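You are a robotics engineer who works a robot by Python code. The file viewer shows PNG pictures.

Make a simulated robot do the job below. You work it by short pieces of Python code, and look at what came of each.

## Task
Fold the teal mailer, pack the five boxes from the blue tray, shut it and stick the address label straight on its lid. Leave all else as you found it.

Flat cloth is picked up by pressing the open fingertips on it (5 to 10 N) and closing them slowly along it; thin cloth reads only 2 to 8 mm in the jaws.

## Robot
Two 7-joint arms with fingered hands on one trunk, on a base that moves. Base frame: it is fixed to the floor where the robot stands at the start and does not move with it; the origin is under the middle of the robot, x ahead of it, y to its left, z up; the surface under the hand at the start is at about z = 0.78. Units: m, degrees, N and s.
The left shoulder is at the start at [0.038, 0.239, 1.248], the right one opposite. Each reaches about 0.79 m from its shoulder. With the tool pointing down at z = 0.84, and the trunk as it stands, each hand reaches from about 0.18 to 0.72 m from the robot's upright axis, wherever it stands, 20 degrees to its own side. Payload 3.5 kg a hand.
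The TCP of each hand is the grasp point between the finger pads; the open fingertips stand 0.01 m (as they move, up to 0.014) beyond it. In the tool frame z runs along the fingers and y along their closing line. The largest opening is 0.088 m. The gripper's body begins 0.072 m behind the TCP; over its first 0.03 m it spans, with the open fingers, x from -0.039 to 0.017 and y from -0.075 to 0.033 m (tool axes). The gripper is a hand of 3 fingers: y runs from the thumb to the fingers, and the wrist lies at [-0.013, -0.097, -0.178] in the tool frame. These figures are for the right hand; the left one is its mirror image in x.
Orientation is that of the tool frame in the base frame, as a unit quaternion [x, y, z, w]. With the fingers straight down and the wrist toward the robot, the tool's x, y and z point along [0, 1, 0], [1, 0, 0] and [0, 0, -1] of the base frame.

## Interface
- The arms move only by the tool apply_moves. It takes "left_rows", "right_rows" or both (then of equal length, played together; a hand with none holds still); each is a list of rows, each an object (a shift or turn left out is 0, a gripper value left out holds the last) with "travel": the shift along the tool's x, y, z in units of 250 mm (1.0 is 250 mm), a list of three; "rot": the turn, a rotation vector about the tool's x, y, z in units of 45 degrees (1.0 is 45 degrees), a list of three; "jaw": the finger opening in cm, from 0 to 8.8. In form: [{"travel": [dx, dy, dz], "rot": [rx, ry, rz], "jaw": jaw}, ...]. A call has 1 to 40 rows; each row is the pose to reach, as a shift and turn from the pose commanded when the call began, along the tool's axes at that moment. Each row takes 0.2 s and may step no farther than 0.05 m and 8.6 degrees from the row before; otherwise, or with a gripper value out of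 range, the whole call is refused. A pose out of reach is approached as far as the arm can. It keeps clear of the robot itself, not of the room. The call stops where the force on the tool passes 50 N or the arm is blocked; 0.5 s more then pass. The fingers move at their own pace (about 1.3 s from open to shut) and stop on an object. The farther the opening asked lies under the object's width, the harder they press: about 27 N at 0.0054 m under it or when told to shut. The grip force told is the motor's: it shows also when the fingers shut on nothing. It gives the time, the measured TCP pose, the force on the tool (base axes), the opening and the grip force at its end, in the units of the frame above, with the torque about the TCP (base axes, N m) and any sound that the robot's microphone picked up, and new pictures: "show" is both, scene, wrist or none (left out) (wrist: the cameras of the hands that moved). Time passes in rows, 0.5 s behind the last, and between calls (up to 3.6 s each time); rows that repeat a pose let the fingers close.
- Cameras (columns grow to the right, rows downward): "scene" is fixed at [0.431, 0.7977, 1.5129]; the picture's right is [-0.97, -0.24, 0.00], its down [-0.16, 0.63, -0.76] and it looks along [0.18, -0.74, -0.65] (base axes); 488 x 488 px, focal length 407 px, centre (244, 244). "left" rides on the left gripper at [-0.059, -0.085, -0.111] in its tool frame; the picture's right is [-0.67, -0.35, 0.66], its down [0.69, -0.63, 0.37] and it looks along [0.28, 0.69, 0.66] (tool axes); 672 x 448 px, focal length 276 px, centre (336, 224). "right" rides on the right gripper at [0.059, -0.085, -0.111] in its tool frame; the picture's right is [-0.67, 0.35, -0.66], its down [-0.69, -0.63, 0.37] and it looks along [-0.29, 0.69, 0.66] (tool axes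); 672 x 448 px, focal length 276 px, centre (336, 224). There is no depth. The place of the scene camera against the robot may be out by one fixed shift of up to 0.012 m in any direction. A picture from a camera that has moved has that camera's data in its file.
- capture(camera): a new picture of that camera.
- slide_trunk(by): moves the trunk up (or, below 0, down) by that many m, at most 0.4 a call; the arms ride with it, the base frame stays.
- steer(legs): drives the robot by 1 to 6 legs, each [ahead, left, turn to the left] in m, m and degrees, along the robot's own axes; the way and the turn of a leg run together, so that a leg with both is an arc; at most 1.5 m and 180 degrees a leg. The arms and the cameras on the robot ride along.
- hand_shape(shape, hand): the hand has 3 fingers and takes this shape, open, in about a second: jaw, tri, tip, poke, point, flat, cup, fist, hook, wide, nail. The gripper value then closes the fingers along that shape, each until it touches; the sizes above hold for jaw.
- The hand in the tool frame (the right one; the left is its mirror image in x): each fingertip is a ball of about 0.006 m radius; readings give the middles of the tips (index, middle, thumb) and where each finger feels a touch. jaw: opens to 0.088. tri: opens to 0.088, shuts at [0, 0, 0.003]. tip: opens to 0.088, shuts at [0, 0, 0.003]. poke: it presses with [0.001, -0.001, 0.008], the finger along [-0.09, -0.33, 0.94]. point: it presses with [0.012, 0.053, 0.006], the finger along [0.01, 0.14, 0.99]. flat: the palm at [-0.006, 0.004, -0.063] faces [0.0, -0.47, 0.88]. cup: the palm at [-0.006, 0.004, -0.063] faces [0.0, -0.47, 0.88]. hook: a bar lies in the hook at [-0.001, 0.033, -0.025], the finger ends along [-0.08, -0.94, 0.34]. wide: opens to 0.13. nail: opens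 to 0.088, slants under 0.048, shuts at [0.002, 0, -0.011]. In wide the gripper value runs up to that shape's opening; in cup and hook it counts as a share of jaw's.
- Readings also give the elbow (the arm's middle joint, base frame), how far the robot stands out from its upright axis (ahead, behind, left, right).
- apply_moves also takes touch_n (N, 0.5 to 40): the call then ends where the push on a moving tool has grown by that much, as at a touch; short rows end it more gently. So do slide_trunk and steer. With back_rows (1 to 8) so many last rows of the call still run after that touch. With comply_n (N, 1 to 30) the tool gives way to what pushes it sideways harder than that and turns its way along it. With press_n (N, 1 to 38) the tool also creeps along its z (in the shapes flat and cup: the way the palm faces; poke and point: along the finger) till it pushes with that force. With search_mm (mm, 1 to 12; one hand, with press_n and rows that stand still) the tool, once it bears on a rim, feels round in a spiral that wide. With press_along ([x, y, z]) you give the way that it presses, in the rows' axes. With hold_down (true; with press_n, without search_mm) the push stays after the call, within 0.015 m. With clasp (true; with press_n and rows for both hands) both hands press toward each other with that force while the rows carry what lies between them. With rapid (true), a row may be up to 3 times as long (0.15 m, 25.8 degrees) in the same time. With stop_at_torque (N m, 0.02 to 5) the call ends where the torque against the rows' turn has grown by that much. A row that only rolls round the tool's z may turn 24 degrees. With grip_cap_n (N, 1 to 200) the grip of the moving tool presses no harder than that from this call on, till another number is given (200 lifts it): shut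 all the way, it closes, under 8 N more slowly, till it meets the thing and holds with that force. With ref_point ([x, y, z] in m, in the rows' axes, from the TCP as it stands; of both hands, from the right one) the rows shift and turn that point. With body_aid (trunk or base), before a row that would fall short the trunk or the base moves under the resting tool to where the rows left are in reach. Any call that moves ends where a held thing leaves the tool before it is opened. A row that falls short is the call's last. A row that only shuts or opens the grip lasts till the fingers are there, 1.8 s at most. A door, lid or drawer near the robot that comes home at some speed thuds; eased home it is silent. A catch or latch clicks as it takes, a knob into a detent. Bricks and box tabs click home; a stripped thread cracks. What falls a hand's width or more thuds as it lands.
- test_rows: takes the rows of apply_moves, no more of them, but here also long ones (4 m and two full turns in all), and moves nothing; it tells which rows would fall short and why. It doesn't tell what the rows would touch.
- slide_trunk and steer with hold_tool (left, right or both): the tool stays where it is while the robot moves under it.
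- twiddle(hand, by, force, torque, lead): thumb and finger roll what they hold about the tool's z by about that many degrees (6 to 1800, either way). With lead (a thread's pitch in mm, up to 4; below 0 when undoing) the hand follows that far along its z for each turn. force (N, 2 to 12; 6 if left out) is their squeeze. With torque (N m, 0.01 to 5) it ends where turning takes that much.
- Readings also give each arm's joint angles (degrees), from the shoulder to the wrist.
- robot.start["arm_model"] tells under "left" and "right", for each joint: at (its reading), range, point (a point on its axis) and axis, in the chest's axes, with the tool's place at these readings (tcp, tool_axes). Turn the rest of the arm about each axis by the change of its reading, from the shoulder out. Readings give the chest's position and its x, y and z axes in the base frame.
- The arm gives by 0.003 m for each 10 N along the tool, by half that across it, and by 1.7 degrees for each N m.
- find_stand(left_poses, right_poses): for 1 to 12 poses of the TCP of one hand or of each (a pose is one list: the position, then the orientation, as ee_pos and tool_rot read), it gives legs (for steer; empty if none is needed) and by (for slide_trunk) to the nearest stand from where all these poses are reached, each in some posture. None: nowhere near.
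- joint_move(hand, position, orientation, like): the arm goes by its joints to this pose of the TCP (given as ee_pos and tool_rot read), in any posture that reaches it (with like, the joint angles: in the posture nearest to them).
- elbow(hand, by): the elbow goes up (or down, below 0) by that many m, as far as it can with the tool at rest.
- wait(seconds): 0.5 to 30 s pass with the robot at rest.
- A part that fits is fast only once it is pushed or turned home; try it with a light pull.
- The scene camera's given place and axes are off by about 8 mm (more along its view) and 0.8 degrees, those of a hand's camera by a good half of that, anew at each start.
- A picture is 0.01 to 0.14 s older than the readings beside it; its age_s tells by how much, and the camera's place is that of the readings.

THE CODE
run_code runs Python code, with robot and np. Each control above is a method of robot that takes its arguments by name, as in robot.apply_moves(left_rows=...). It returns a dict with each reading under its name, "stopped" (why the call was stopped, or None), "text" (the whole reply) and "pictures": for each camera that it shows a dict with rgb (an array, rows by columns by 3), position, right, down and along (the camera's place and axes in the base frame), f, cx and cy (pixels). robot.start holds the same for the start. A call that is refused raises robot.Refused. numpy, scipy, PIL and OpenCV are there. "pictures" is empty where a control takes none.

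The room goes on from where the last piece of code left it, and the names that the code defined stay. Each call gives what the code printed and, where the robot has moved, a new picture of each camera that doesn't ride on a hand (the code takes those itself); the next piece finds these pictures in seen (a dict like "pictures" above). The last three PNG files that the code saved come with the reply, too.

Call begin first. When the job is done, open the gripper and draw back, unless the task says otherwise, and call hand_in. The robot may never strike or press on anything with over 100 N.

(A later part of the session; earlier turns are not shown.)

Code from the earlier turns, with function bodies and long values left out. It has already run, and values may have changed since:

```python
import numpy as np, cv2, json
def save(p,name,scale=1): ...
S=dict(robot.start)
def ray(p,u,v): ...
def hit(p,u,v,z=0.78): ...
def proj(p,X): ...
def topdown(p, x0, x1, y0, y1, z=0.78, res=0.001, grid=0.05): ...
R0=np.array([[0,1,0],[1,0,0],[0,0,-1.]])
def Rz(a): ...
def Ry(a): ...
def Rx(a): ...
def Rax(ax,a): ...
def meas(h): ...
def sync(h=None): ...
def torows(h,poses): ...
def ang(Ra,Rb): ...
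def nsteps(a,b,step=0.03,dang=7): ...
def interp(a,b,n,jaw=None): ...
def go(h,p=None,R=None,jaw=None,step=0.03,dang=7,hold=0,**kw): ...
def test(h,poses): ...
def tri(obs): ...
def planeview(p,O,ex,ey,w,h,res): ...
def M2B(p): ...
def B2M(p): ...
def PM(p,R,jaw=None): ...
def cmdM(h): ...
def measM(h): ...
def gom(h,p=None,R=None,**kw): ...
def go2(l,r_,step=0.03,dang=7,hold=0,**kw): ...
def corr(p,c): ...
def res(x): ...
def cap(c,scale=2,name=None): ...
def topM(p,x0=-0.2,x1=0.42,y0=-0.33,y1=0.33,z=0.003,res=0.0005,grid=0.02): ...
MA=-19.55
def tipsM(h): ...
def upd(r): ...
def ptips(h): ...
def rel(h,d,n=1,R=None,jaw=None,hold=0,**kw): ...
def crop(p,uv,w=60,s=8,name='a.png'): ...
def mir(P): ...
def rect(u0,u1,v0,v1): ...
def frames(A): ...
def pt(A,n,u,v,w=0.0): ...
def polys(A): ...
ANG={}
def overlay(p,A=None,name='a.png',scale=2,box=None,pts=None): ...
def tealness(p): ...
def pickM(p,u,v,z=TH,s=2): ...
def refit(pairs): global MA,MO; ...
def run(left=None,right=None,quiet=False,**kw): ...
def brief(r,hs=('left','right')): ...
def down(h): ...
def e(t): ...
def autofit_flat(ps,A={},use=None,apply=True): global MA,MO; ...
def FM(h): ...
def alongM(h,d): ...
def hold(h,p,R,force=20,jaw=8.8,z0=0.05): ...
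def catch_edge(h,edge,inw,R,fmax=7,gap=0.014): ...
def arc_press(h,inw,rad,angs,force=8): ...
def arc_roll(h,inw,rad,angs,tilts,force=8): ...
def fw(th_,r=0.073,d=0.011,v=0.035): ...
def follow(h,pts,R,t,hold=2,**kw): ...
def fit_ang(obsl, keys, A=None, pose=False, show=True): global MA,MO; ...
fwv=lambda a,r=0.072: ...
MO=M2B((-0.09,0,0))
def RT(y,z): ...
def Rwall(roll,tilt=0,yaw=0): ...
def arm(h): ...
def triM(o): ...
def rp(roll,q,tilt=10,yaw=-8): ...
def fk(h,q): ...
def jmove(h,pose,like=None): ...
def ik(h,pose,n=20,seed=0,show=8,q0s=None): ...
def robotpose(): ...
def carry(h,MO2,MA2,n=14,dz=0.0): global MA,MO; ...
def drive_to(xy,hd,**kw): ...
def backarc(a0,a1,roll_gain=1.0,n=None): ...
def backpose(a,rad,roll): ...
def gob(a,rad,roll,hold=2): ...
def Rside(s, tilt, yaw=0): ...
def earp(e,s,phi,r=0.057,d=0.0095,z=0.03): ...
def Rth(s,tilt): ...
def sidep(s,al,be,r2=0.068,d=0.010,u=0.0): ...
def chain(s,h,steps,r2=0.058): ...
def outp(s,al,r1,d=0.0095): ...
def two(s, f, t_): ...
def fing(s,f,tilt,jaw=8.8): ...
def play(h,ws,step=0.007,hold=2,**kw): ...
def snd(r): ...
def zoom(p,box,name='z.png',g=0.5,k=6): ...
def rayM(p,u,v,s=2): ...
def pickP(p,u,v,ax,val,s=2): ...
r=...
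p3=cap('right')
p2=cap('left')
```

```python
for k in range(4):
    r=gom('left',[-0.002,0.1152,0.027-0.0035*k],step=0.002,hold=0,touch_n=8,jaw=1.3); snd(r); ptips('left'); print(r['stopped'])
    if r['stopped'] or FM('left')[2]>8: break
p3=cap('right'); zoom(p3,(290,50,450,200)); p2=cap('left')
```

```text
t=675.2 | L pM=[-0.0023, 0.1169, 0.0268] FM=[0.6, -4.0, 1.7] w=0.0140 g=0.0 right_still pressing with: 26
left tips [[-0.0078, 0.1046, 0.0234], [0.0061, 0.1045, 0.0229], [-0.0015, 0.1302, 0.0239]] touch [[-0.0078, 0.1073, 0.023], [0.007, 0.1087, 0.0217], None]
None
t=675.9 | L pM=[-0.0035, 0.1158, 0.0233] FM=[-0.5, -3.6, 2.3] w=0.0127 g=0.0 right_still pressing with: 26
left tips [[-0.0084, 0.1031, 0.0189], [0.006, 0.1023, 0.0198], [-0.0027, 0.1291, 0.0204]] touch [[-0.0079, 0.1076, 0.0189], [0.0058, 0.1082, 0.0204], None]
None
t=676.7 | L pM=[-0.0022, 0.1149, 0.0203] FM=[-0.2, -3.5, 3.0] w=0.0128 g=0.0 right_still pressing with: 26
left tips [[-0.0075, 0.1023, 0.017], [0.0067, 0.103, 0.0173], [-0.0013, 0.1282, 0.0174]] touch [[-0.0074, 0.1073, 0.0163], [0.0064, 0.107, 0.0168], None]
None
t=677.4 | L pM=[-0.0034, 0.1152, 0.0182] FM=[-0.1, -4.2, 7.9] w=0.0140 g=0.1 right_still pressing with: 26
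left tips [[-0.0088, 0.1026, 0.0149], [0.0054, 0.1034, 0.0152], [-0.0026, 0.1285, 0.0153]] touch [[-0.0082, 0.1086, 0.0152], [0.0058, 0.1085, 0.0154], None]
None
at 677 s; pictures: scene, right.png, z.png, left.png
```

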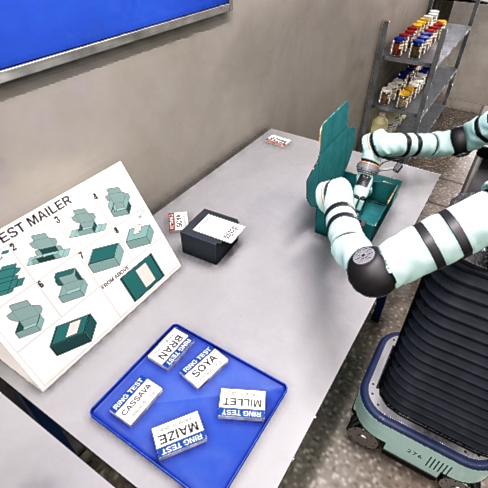

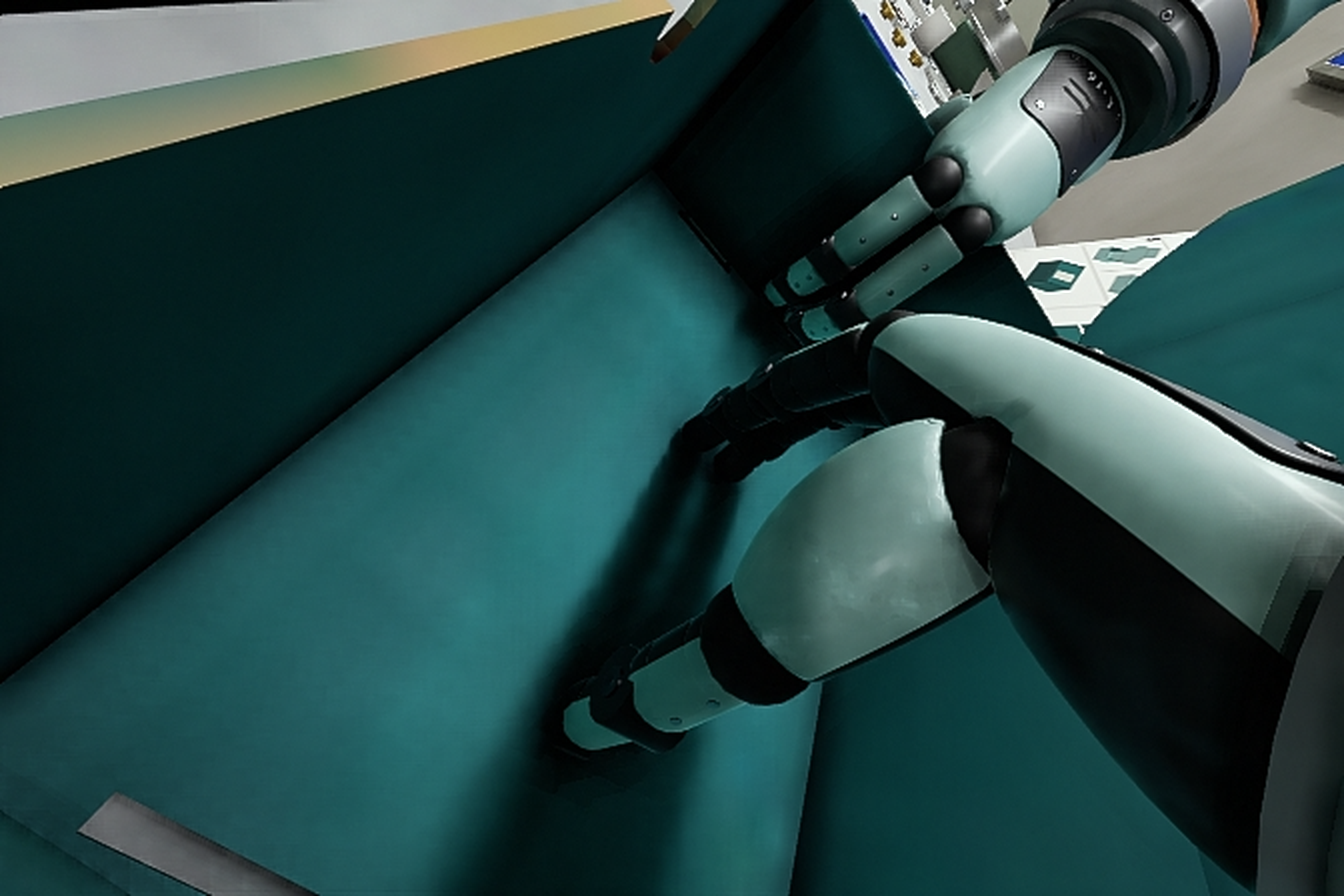

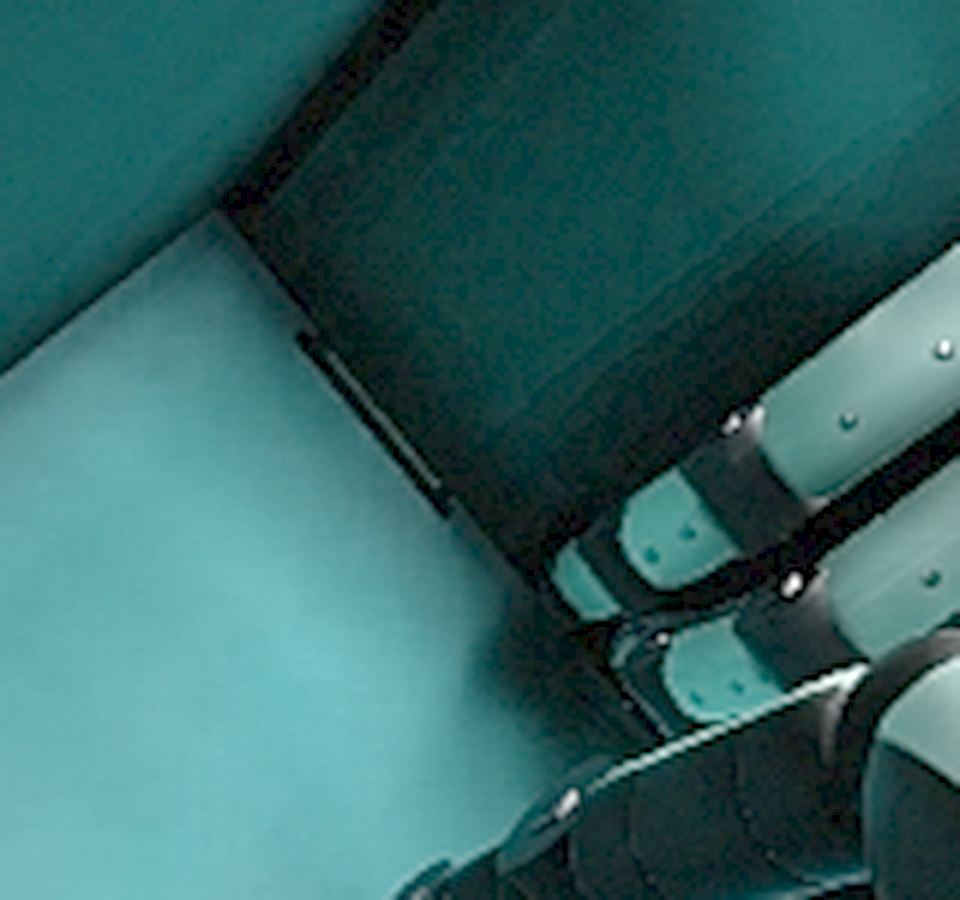

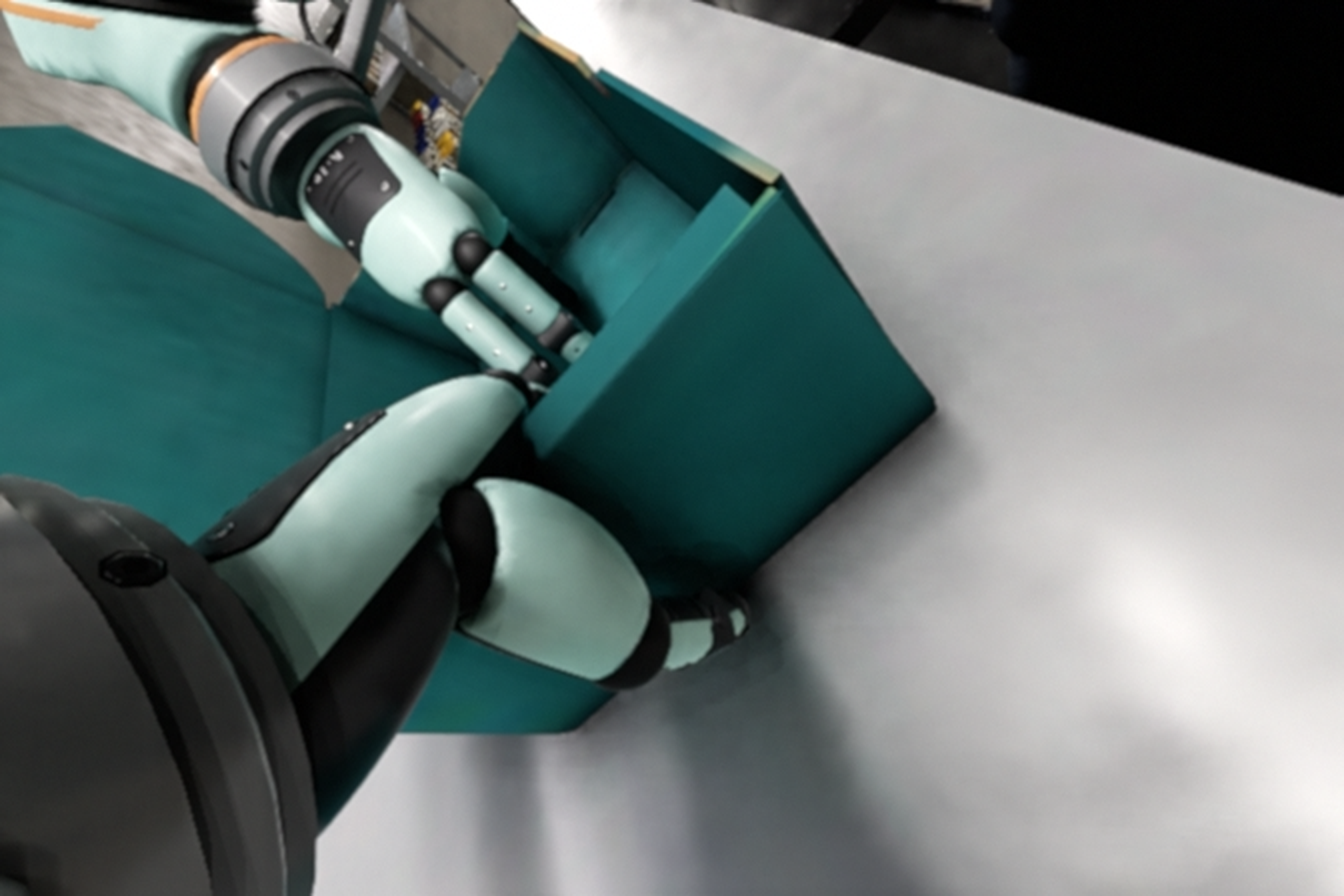

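```python
for k in range(6):
    r=rel('left',[0,0,-0.0017],n=1,hold=1); snd(r); print(np.round(cmdM('left')[0],4), r['stopped'])
    if r['stopped'] or FM('left')[2]>21: break
ptips('left')
p3=cap('right'); zoom(p3,(290,50,450,200)); p2=cap('left')
```

```text
t=678.3 | L pM=[-0.0018, 0.1147, 0.0179] FM=[-0.5, -2.8, 10.6] w=0.0129 g=0.1 right_still pressing with: 26
[-0.002   0.1152  0.0148] None
t=679.0 | L pM=[-0.0031, 0.1134, 0.0162] FM=[1.1, -2.9, 11.9] w=0.0114 g=0.0 right_still pressing with: 26
[-0.002   0.1152  0.0131] None
t=679.5 | L pM=[-0.0032, 0.1135, 0.0159] FM=[0.6, -4.2, 14.7] w=0.0124 g=0.1 right_still pressing with: 26
[-0.002   0.1152  0.0114] None
t=680.1 | L pM=[-0.0033, 0.1144, 0.015] FM=[1.3, -5.0, 14.6] w=0.0124 g=0.2 right_still pressing with: 26
[-0.002   0.1152  0.0097] None
t=680.8 | L pM=[-0.0034, 0.1142, 0.0146] FM=[1.5, -4.4, 19.0] w=0.0124 g=0.0 right_still pressing with: 26 ## heard: click, click
SOUND heard click, click
TXT heard: click, click
[-0.002   0.1152  0.008 ] None
t=681.3 | L pM=[-0.0027, 0.1139, 0.0158] FM=[1.5, -4.6, 20.6] w=0.0124 g=0.1 right_still pressing with: 26
[-0.002   0.1152  0.0063] None
left tips [[-0.0073, 0.1019, 0.0114], [0.0063, 0.1018, 0.0125], [-0.0019, 0.1272, 0.0129]] touch None
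at 681 s; pictures: scene, right.png, z.png, left.png
```

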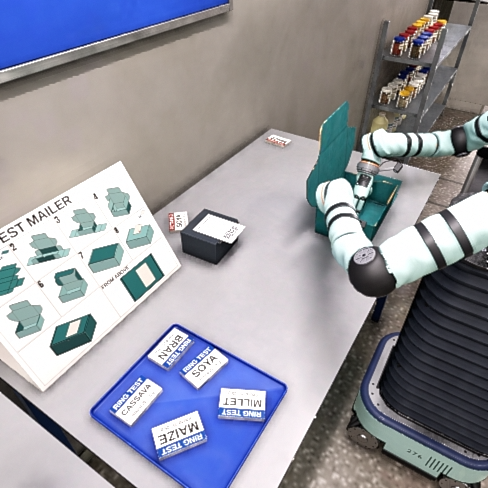

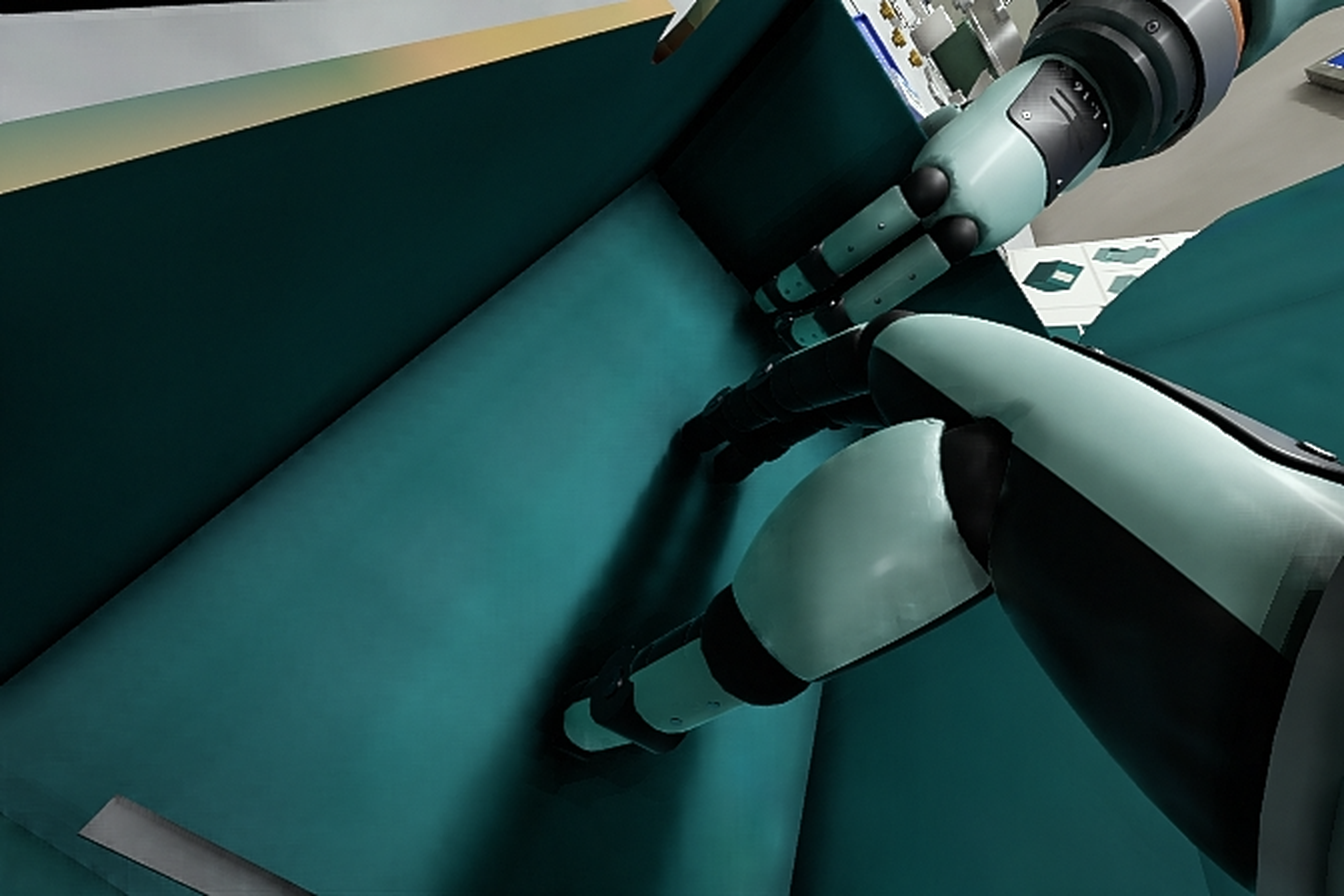

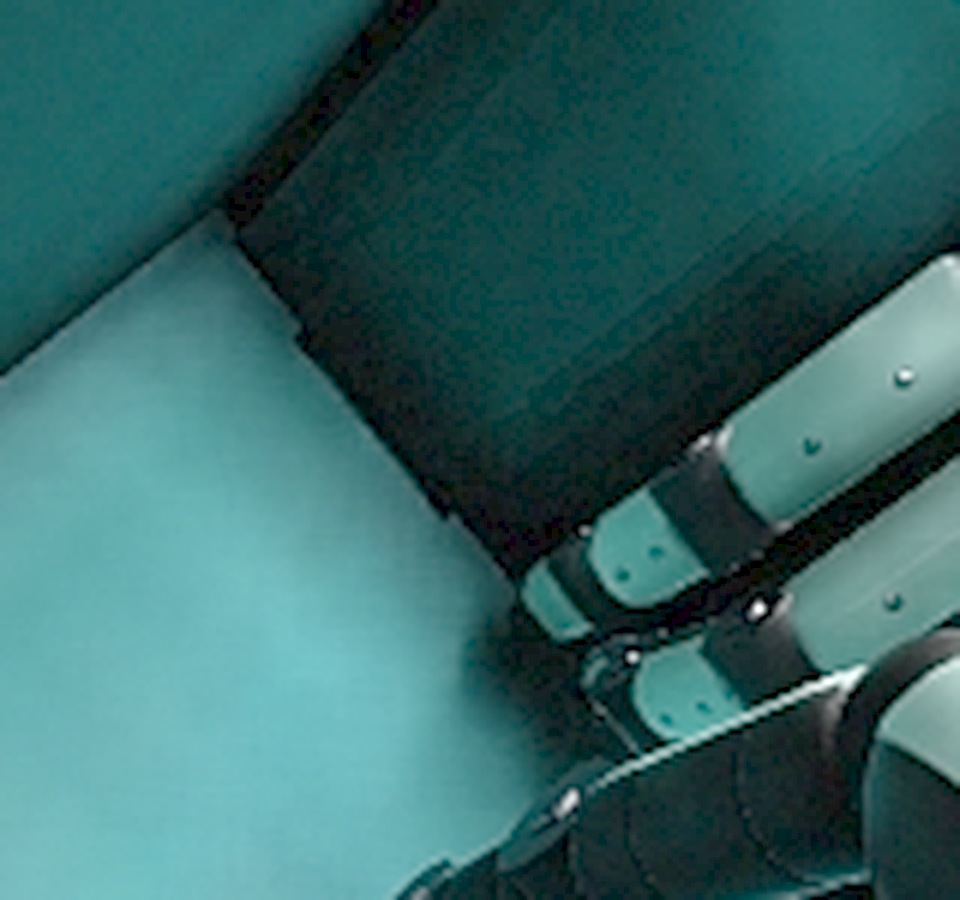

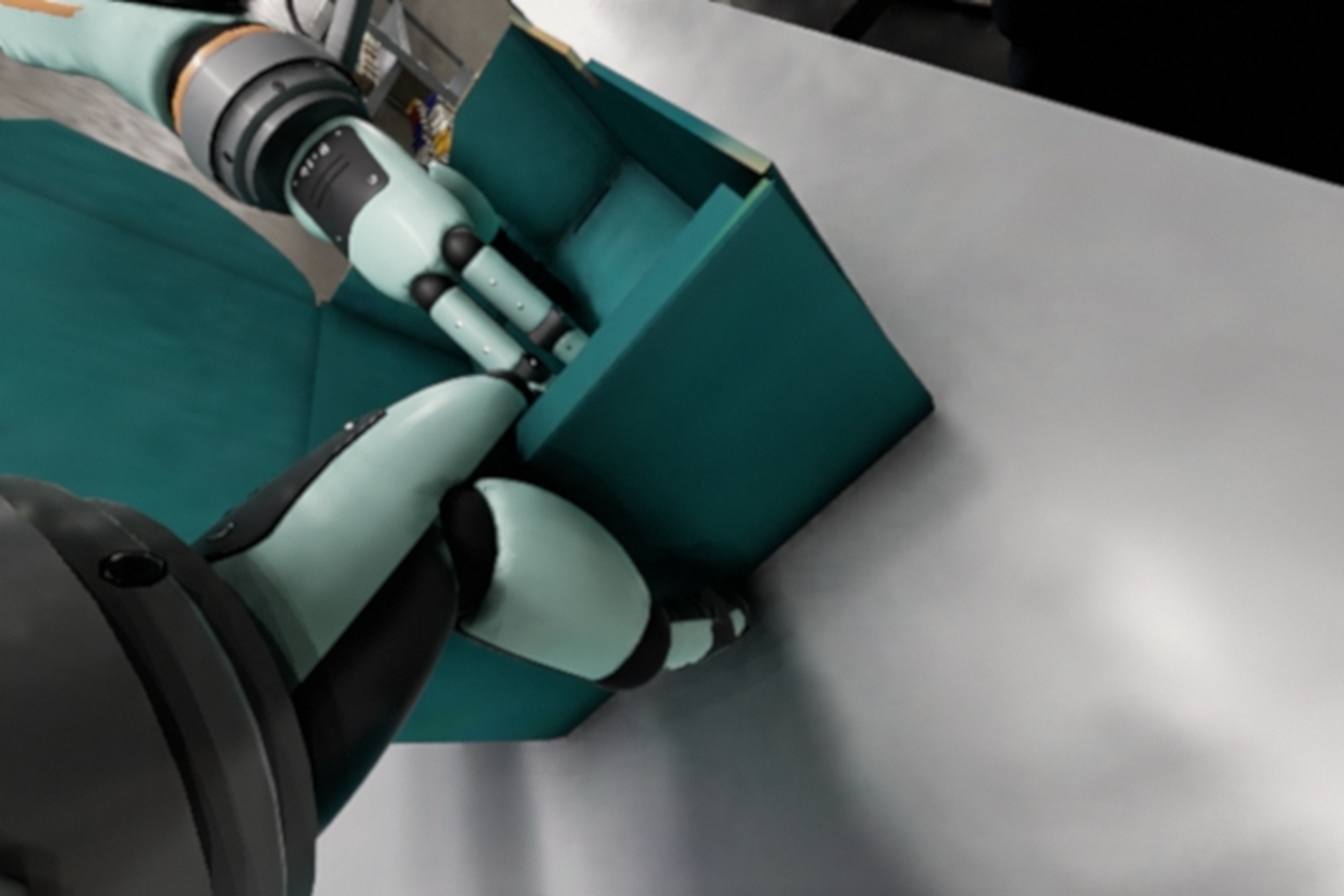

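```python
r=gom('left',[-0.002,0.113,0.03],step=0.006,jaw=3.0,hold=2); snd(r); ptips('left')
r=gom('left',[-0.002,0.113,0.125],step=0.02,jaw=3.0,hold=1); snd(r)
p3=cap('right'); zoom(p3,(290,50,450,200)); p2=cap('left')
```

```text
t=682.6 | L pM=[-0.0014, 0.1142, 0.0307] FM=[0.1, -0.3, -0.1] w=0.0292 g=0.0 right_still pressing with: 26
left tips [[-0.0078, 0.094, 0.0261], [0.0083, 0.0928, 0.0265], [-0.001, 0.1358, 0.0283]] touch None
t=684.1 | L pM=[-0.0043, 0.1123, 0.1245] FM=[0.5, 0.2, 0.5] w=0.0292 g=0.1 right_still pressing with: 26
at 684 s; pictures: scene, right.png, z.png, left.png
```

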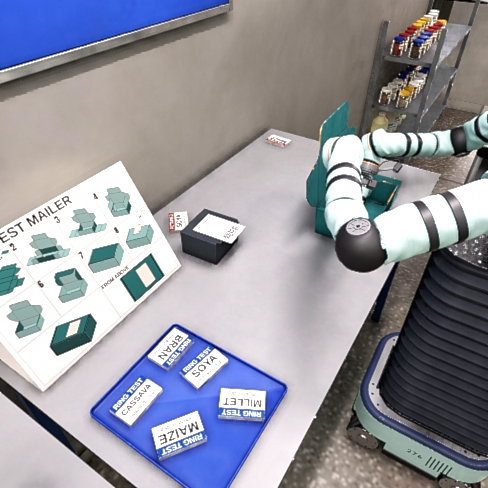

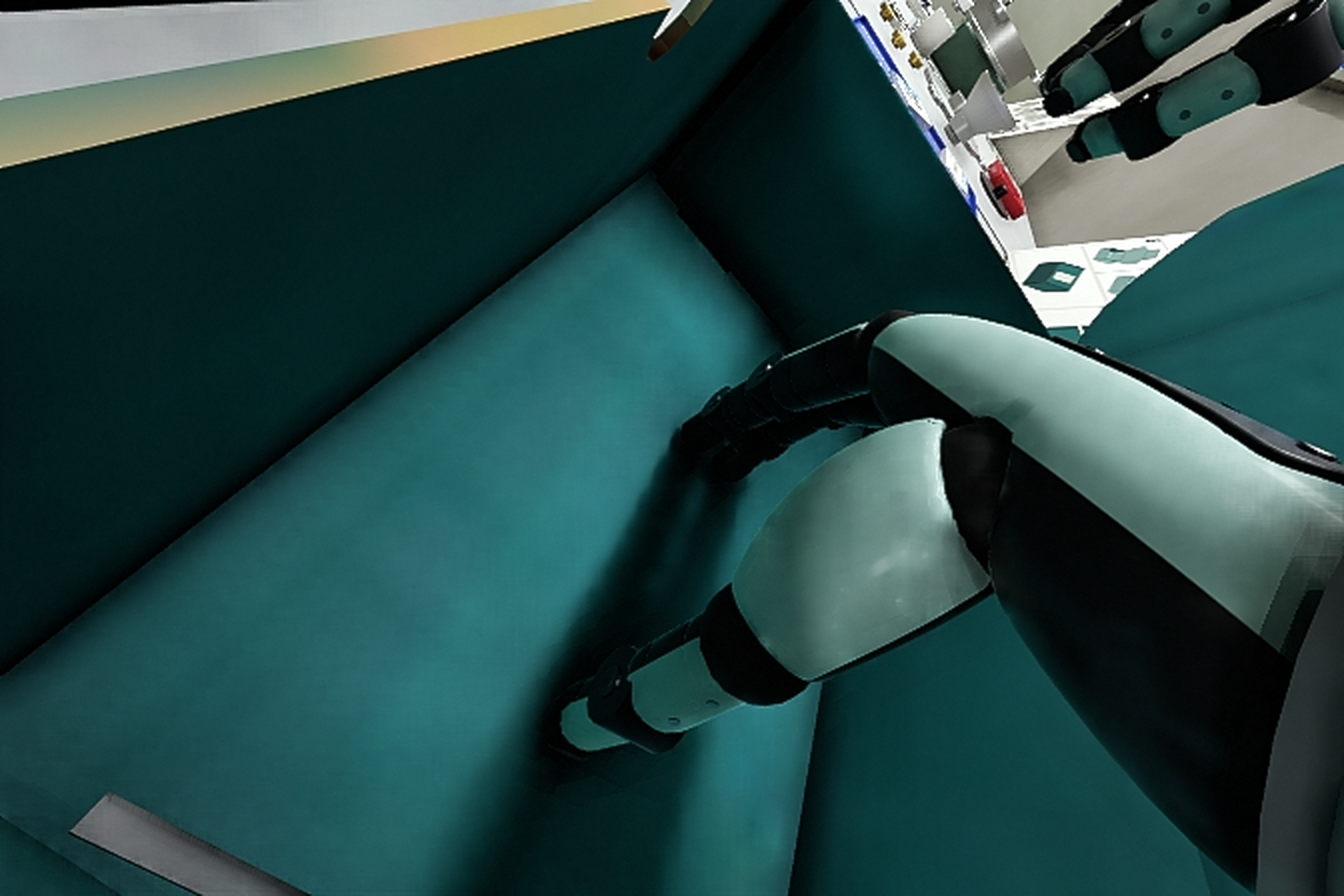

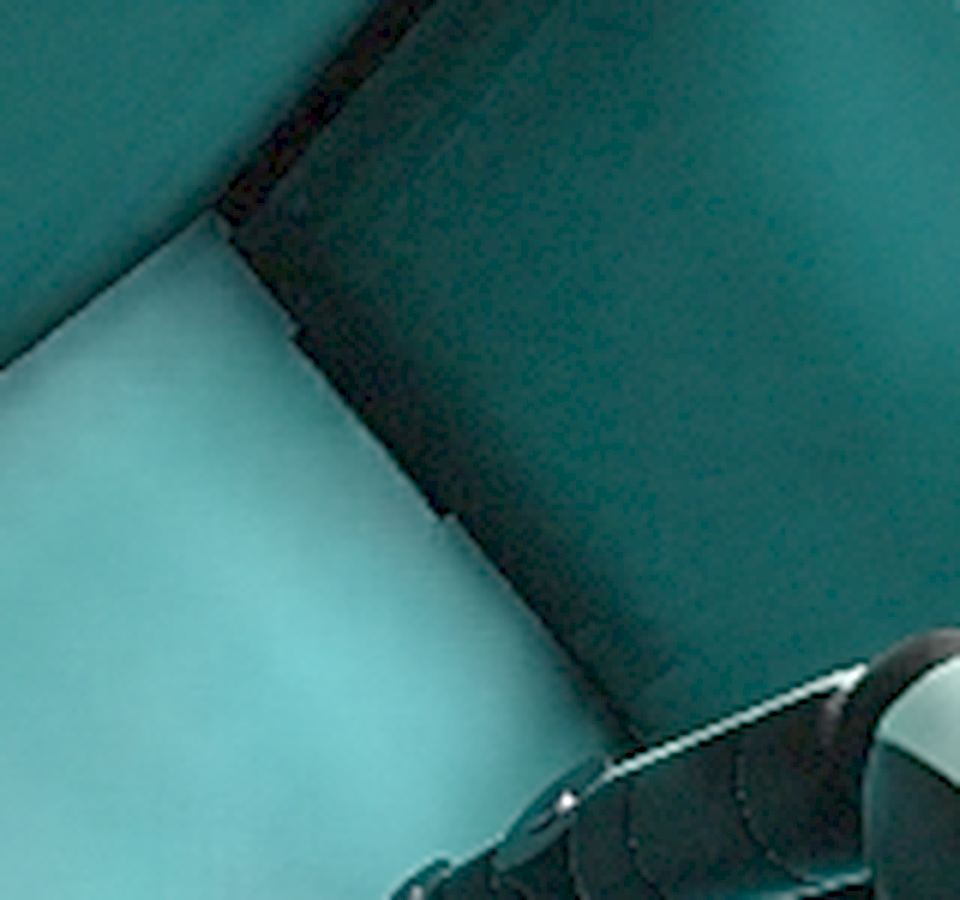

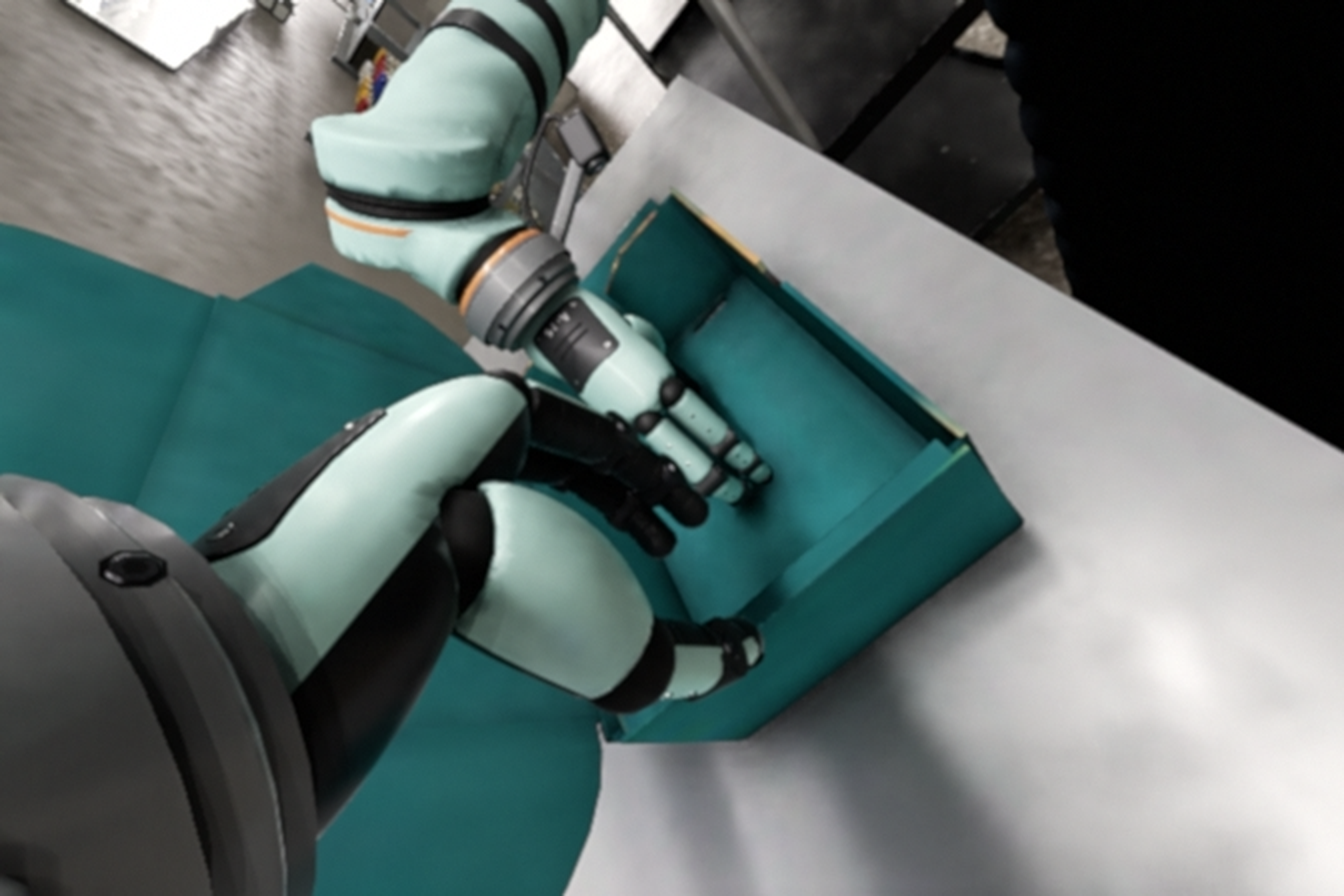

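```python
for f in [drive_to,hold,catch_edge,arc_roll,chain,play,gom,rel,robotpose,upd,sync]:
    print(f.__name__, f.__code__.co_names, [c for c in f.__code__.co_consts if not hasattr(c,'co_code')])
r=gom('right',[0,-0.027,0.03],step=0.006,jaw=7.0)
r=gom('right',[0,-0.027,0.14],step=0.025,jaw=4.0)
r=gom('right',[0,-0.17,0.15],step=0.03)
r=gom('left',[0,0.11,0.14],step=0.03)
print(robotpose())
```

```text
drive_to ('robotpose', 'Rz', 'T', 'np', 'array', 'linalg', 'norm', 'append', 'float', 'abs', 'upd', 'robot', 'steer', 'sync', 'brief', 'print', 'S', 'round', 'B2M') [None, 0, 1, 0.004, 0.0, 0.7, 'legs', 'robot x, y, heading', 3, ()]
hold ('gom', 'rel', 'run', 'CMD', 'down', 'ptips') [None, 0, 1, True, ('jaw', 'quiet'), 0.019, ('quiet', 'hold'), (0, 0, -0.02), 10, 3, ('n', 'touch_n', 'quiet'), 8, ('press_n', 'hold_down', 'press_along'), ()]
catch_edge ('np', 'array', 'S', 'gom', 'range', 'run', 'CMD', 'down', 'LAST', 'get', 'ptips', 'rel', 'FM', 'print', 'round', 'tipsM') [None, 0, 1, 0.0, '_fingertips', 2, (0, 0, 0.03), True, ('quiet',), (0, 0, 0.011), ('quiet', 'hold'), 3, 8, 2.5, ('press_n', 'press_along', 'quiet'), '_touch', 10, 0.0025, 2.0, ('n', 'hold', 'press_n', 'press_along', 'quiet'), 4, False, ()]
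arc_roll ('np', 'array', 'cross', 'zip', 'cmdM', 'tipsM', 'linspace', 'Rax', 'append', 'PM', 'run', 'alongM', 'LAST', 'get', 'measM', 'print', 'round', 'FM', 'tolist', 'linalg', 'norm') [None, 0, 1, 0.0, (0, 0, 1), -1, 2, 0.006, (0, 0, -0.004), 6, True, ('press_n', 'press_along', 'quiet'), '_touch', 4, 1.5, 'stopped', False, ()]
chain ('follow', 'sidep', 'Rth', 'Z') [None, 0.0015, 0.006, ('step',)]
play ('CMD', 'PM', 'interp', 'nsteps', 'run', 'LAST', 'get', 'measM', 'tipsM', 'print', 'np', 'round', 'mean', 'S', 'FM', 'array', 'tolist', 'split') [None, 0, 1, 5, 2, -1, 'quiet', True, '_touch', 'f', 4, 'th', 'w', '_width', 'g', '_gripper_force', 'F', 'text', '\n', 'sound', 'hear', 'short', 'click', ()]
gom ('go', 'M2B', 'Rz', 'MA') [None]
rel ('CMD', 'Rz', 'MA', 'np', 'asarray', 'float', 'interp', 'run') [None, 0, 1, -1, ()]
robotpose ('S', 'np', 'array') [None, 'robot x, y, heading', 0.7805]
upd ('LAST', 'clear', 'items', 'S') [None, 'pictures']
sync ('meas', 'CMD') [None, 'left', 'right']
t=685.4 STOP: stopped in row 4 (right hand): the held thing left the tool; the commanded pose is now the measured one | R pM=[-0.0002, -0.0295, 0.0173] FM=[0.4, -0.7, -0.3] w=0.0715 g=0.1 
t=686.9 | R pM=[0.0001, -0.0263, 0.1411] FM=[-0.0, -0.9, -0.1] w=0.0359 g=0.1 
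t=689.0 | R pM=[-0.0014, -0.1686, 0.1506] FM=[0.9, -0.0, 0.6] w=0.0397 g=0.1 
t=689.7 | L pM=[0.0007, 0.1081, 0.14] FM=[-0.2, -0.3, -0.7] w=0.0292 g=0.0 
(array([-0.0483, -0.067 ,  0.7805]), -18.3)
at 690 s; pictures: scene
```

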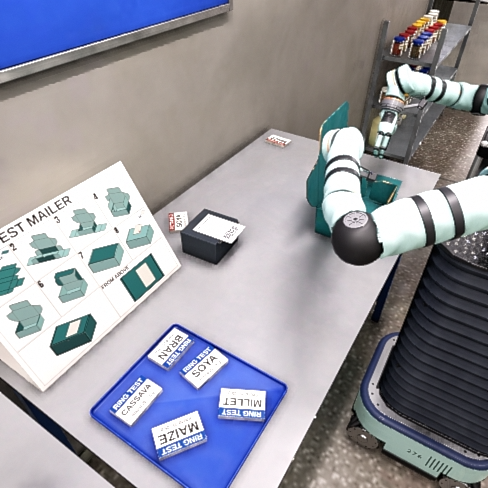

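```python
drive_to(M2B([-0.411,-0.044,0])[:2],-18.2)
print(measM('left')[0],measM('right')[0])
pl=cap('left'); pr=cap('right')
ANG.update({'SL':90,'TL':90,'IL':90}) if isinstance(ANG,dict) else None
print(ANG)
overlay(pl,ANG,'ol.png'); overlay(pr,ANG,'or.png')
```

```text
t=691.4 | L pM=[-0.0011, 0.0188, 0.1424] FM=[0.2, -0.2, 0.3] w=0.0292 g=0.1 | R pM=[-0.0018, -0.2594, 0.1498] FM=[-1.4, -0.6, 0.2] w=0.0397 g=0.1 
[-0.0728, -0.1547, -18.3] [-0.407 -0.047  0.   ]
[-0.00109291  0.01880622  0.1424    ] [-0.00175403 -0.2593501   0.1498    ]
{'F': np.float64(86.79403578656117), 'B': np.float64(82.54972753013286), 'lid': np.float64(-0.5526065219203957), 'BeR': np.float64(90.72942501231012), 'FeR': np.float64(88.75965325664623), 'BeL': 90, 'FeL': 90, 'SL': 90, 'TL': 90, 'IL': 90}
at 691 s; pictures: scene, right.png, ol.png, or.png
```

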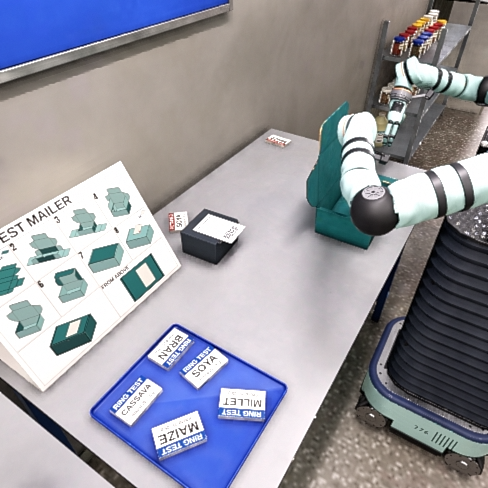

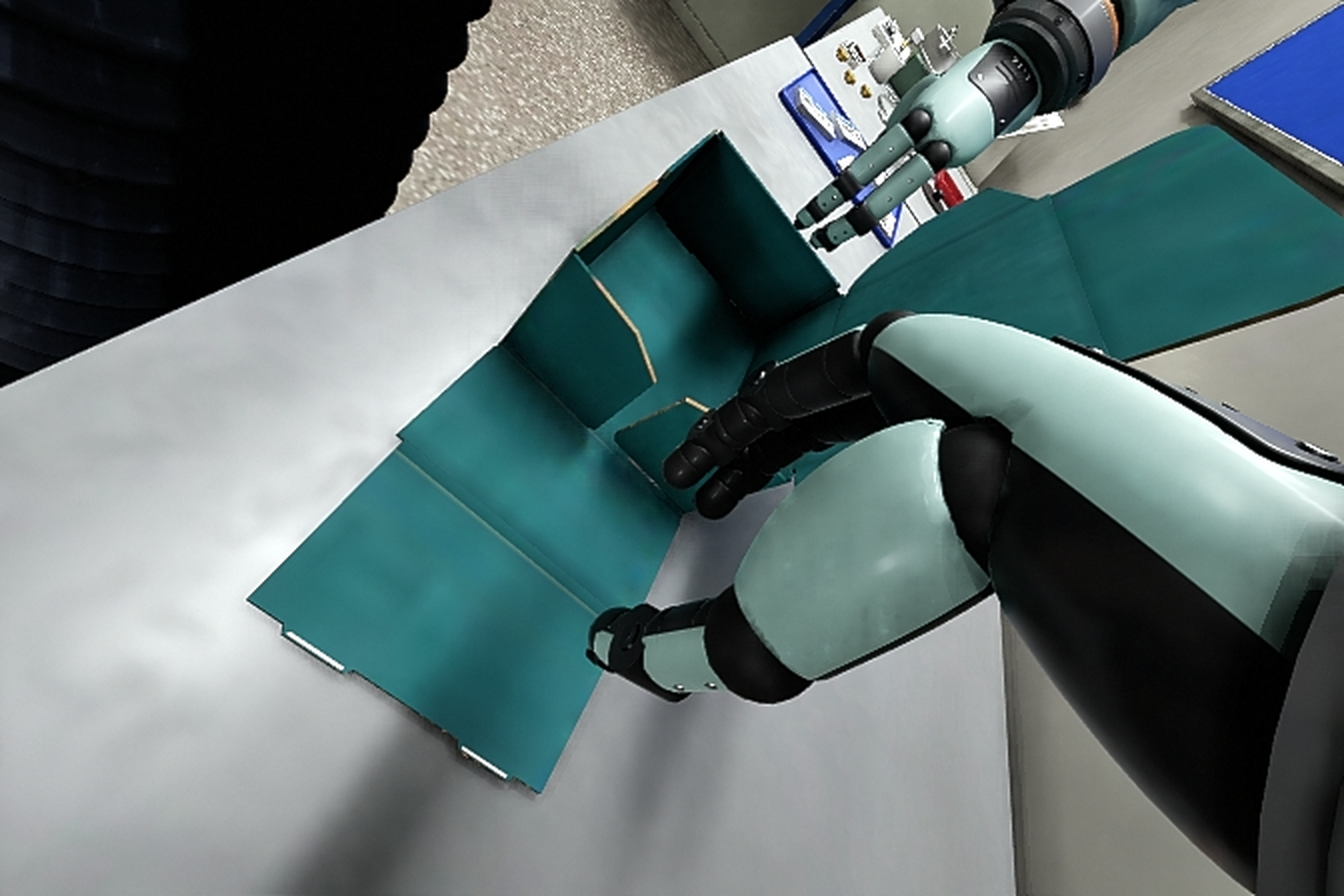

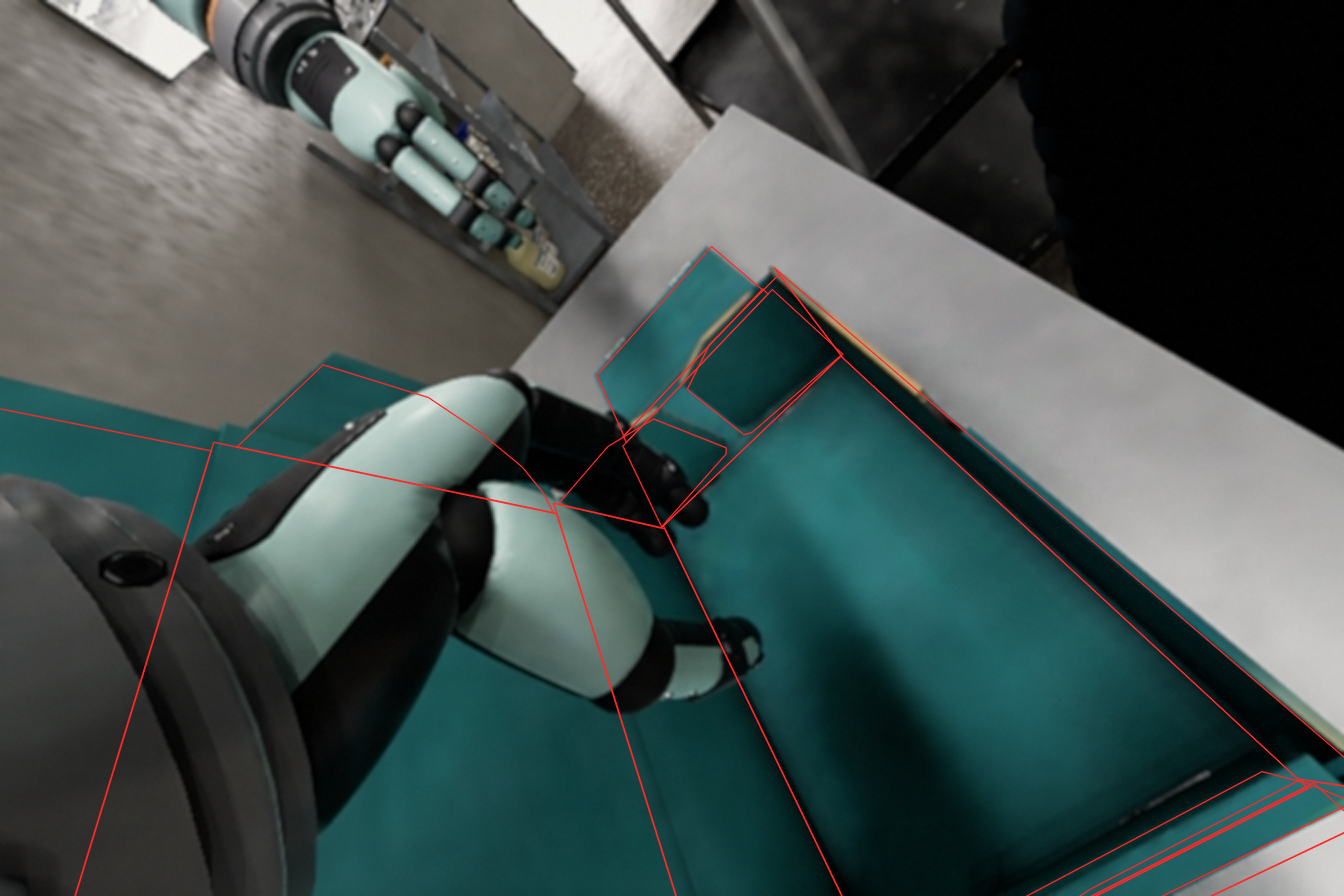

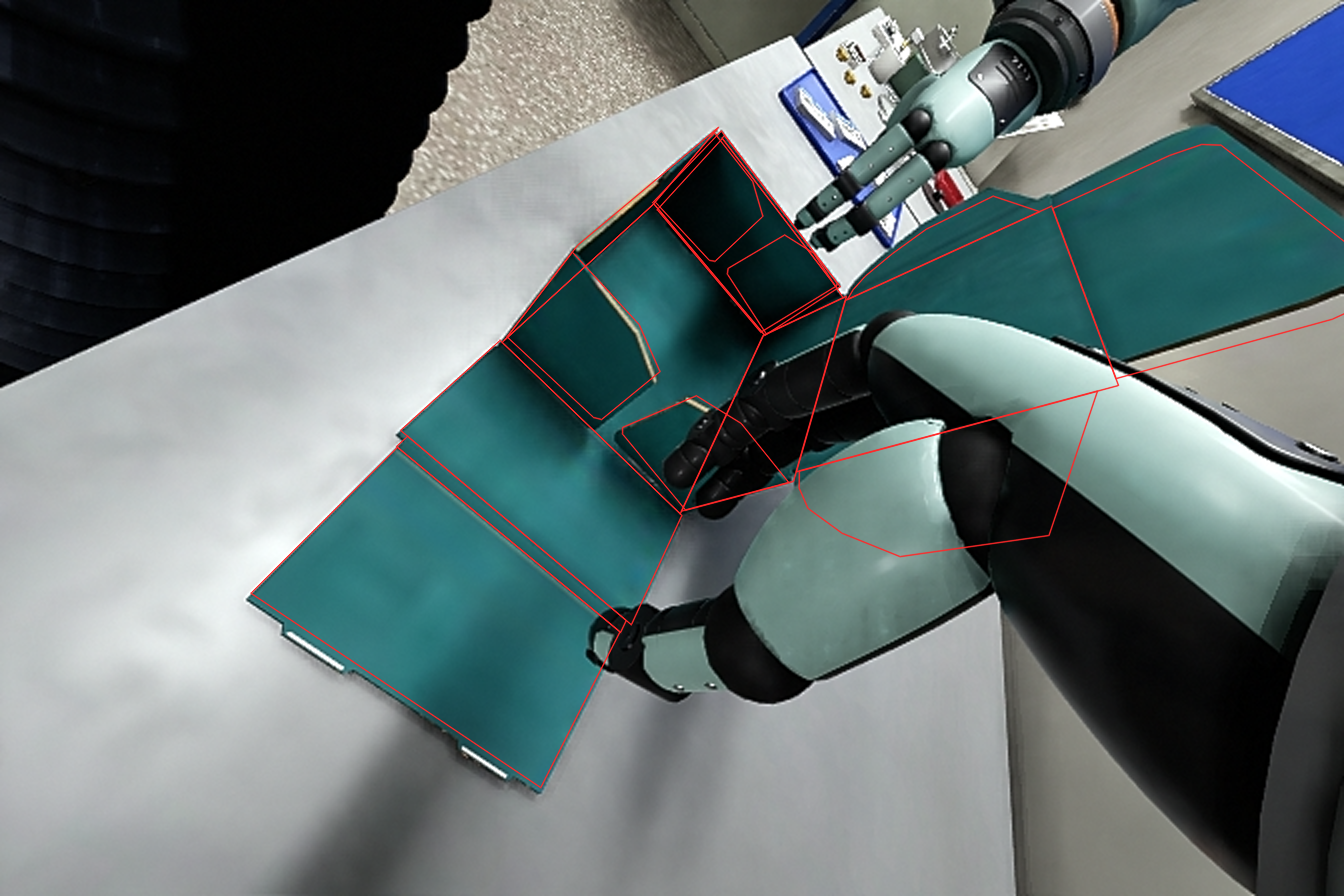

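```python
for (a,b) in [(247,600),(540,794),(397,436),(500,345),(683,514)]: print(pickP(pr,a,b,2,0.003))
RHl=Rz(-90)@R0
gom('left',[0,0.028,0.13],RHl,jaw=7.5,quiet=True)
hold('left',(0,0.028),RHl,force=26,jaw=7.5,z0=0.05)
upd(robot.hand_shape(shape='nail',hand='right')); sync('right')
s=-1;h='right'
gom(h,[0,-0.27,0.08],Rth(s,17),jaw=4.0,hold=3)
print(S['right_fingertips'], S['right_joint angles'])
```

```text
[-0.0698 -0.2904  0.003 ]
[ 0.0715 -0.2901  0.003 ]
[-0.0767 -0.2038  0.003 ]
[-0.0757 -0.1201  0.003 ]
[ 0.0779 -0.1159  0.003 ]
t=696.3 STOP: stopped in row 6 (left hand): the force on the tool changed by as much as was asked; the commanded pose now lies on the row's line, as far along as th | L pM=[-0.0001, 0.0296, 0.0125] FM=[-1.0, -0.8, -0.3] w=0.0767 g=0.1 
t=698.4 | L pM=[0.0018, 0.0294, 0.0113] FM=[-0.6, 2.6, 22.0] w=0.0743 g=0.1 left_still pressing with: 26
left tips [[-0.0042, -0.0139, 0.0098], [0.0117, -0.0131, 0.0092], [0.0014, 0.0742, 0.009]] touch [None, [0.0107, -0.0148, 0.0015], [0.0002, 0.0796, 0.0022]]
t=701.7 | R pM=[0.0006, -0.2712, 0.0805] FM=[0.0, 0.1, -0.1] w=0.0411 g=0.1 left_still pressing with: 26
[[0.0013, 0.0264, -0.0112], [-0.0079, -0.0029, -0.0386], [0.001, -0.0272, -0.0109]] [21.8, 49.8, -15.6, 98.8, 129.1, -90.9, -42.9]
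at 702 s; pictures: scene
```

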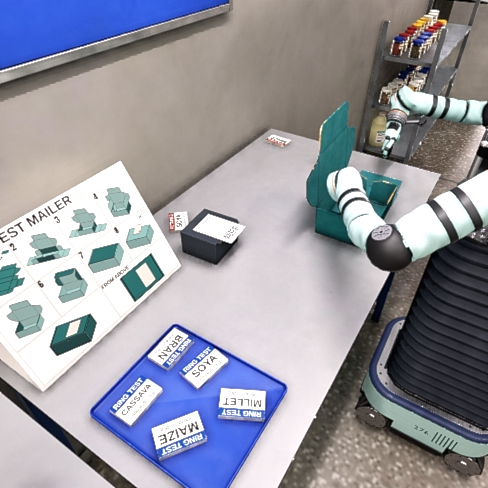

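```python
th=np.array(S[h+'_fingertips'][2])
ok=catch_edge(h,(0,s*0.2895),(0,-s),Rth(s,17),fmax=9)
print(ok); ptips(h); print(FM(h))
pr=cap('right')
```

```text
right tips [[0.0004, -0.2524, 0.0224], [0.0096, -0.2883, 0.0402], [0.002, -0.3028, 0.0079]] touch [None, None, [0.0045, -0.3033, 0.0003]]
[-2.000e-04 -3.024e-01  6.900e-03] [ 0.1 -0.9  3.3]
[ 0.0014 -0.2999  0.0069] [ 0.  -0.3  1.5]
[-0.0006 -0.2979  0.0053] [ 0.1 -3.4  2.7]
[ 0.001  -0.2981  0.0057] [ 1.5 -8.5  2.8]
[-0.0009 -0.2965  0.006 ] [  3.6 -13.9   1.6]
True
right tips [[0.0016, -0.2456, 0.0213], [0.0105, -0.2815, 0.0392], [-0.0009, -0.2965, 0.006]] touch [None, None, [0.0027, -0.2919, -0.0004]]
[  3.56886726 -13.90827762   1.6       ]
at 712 s; pictures: scene, right.png
```

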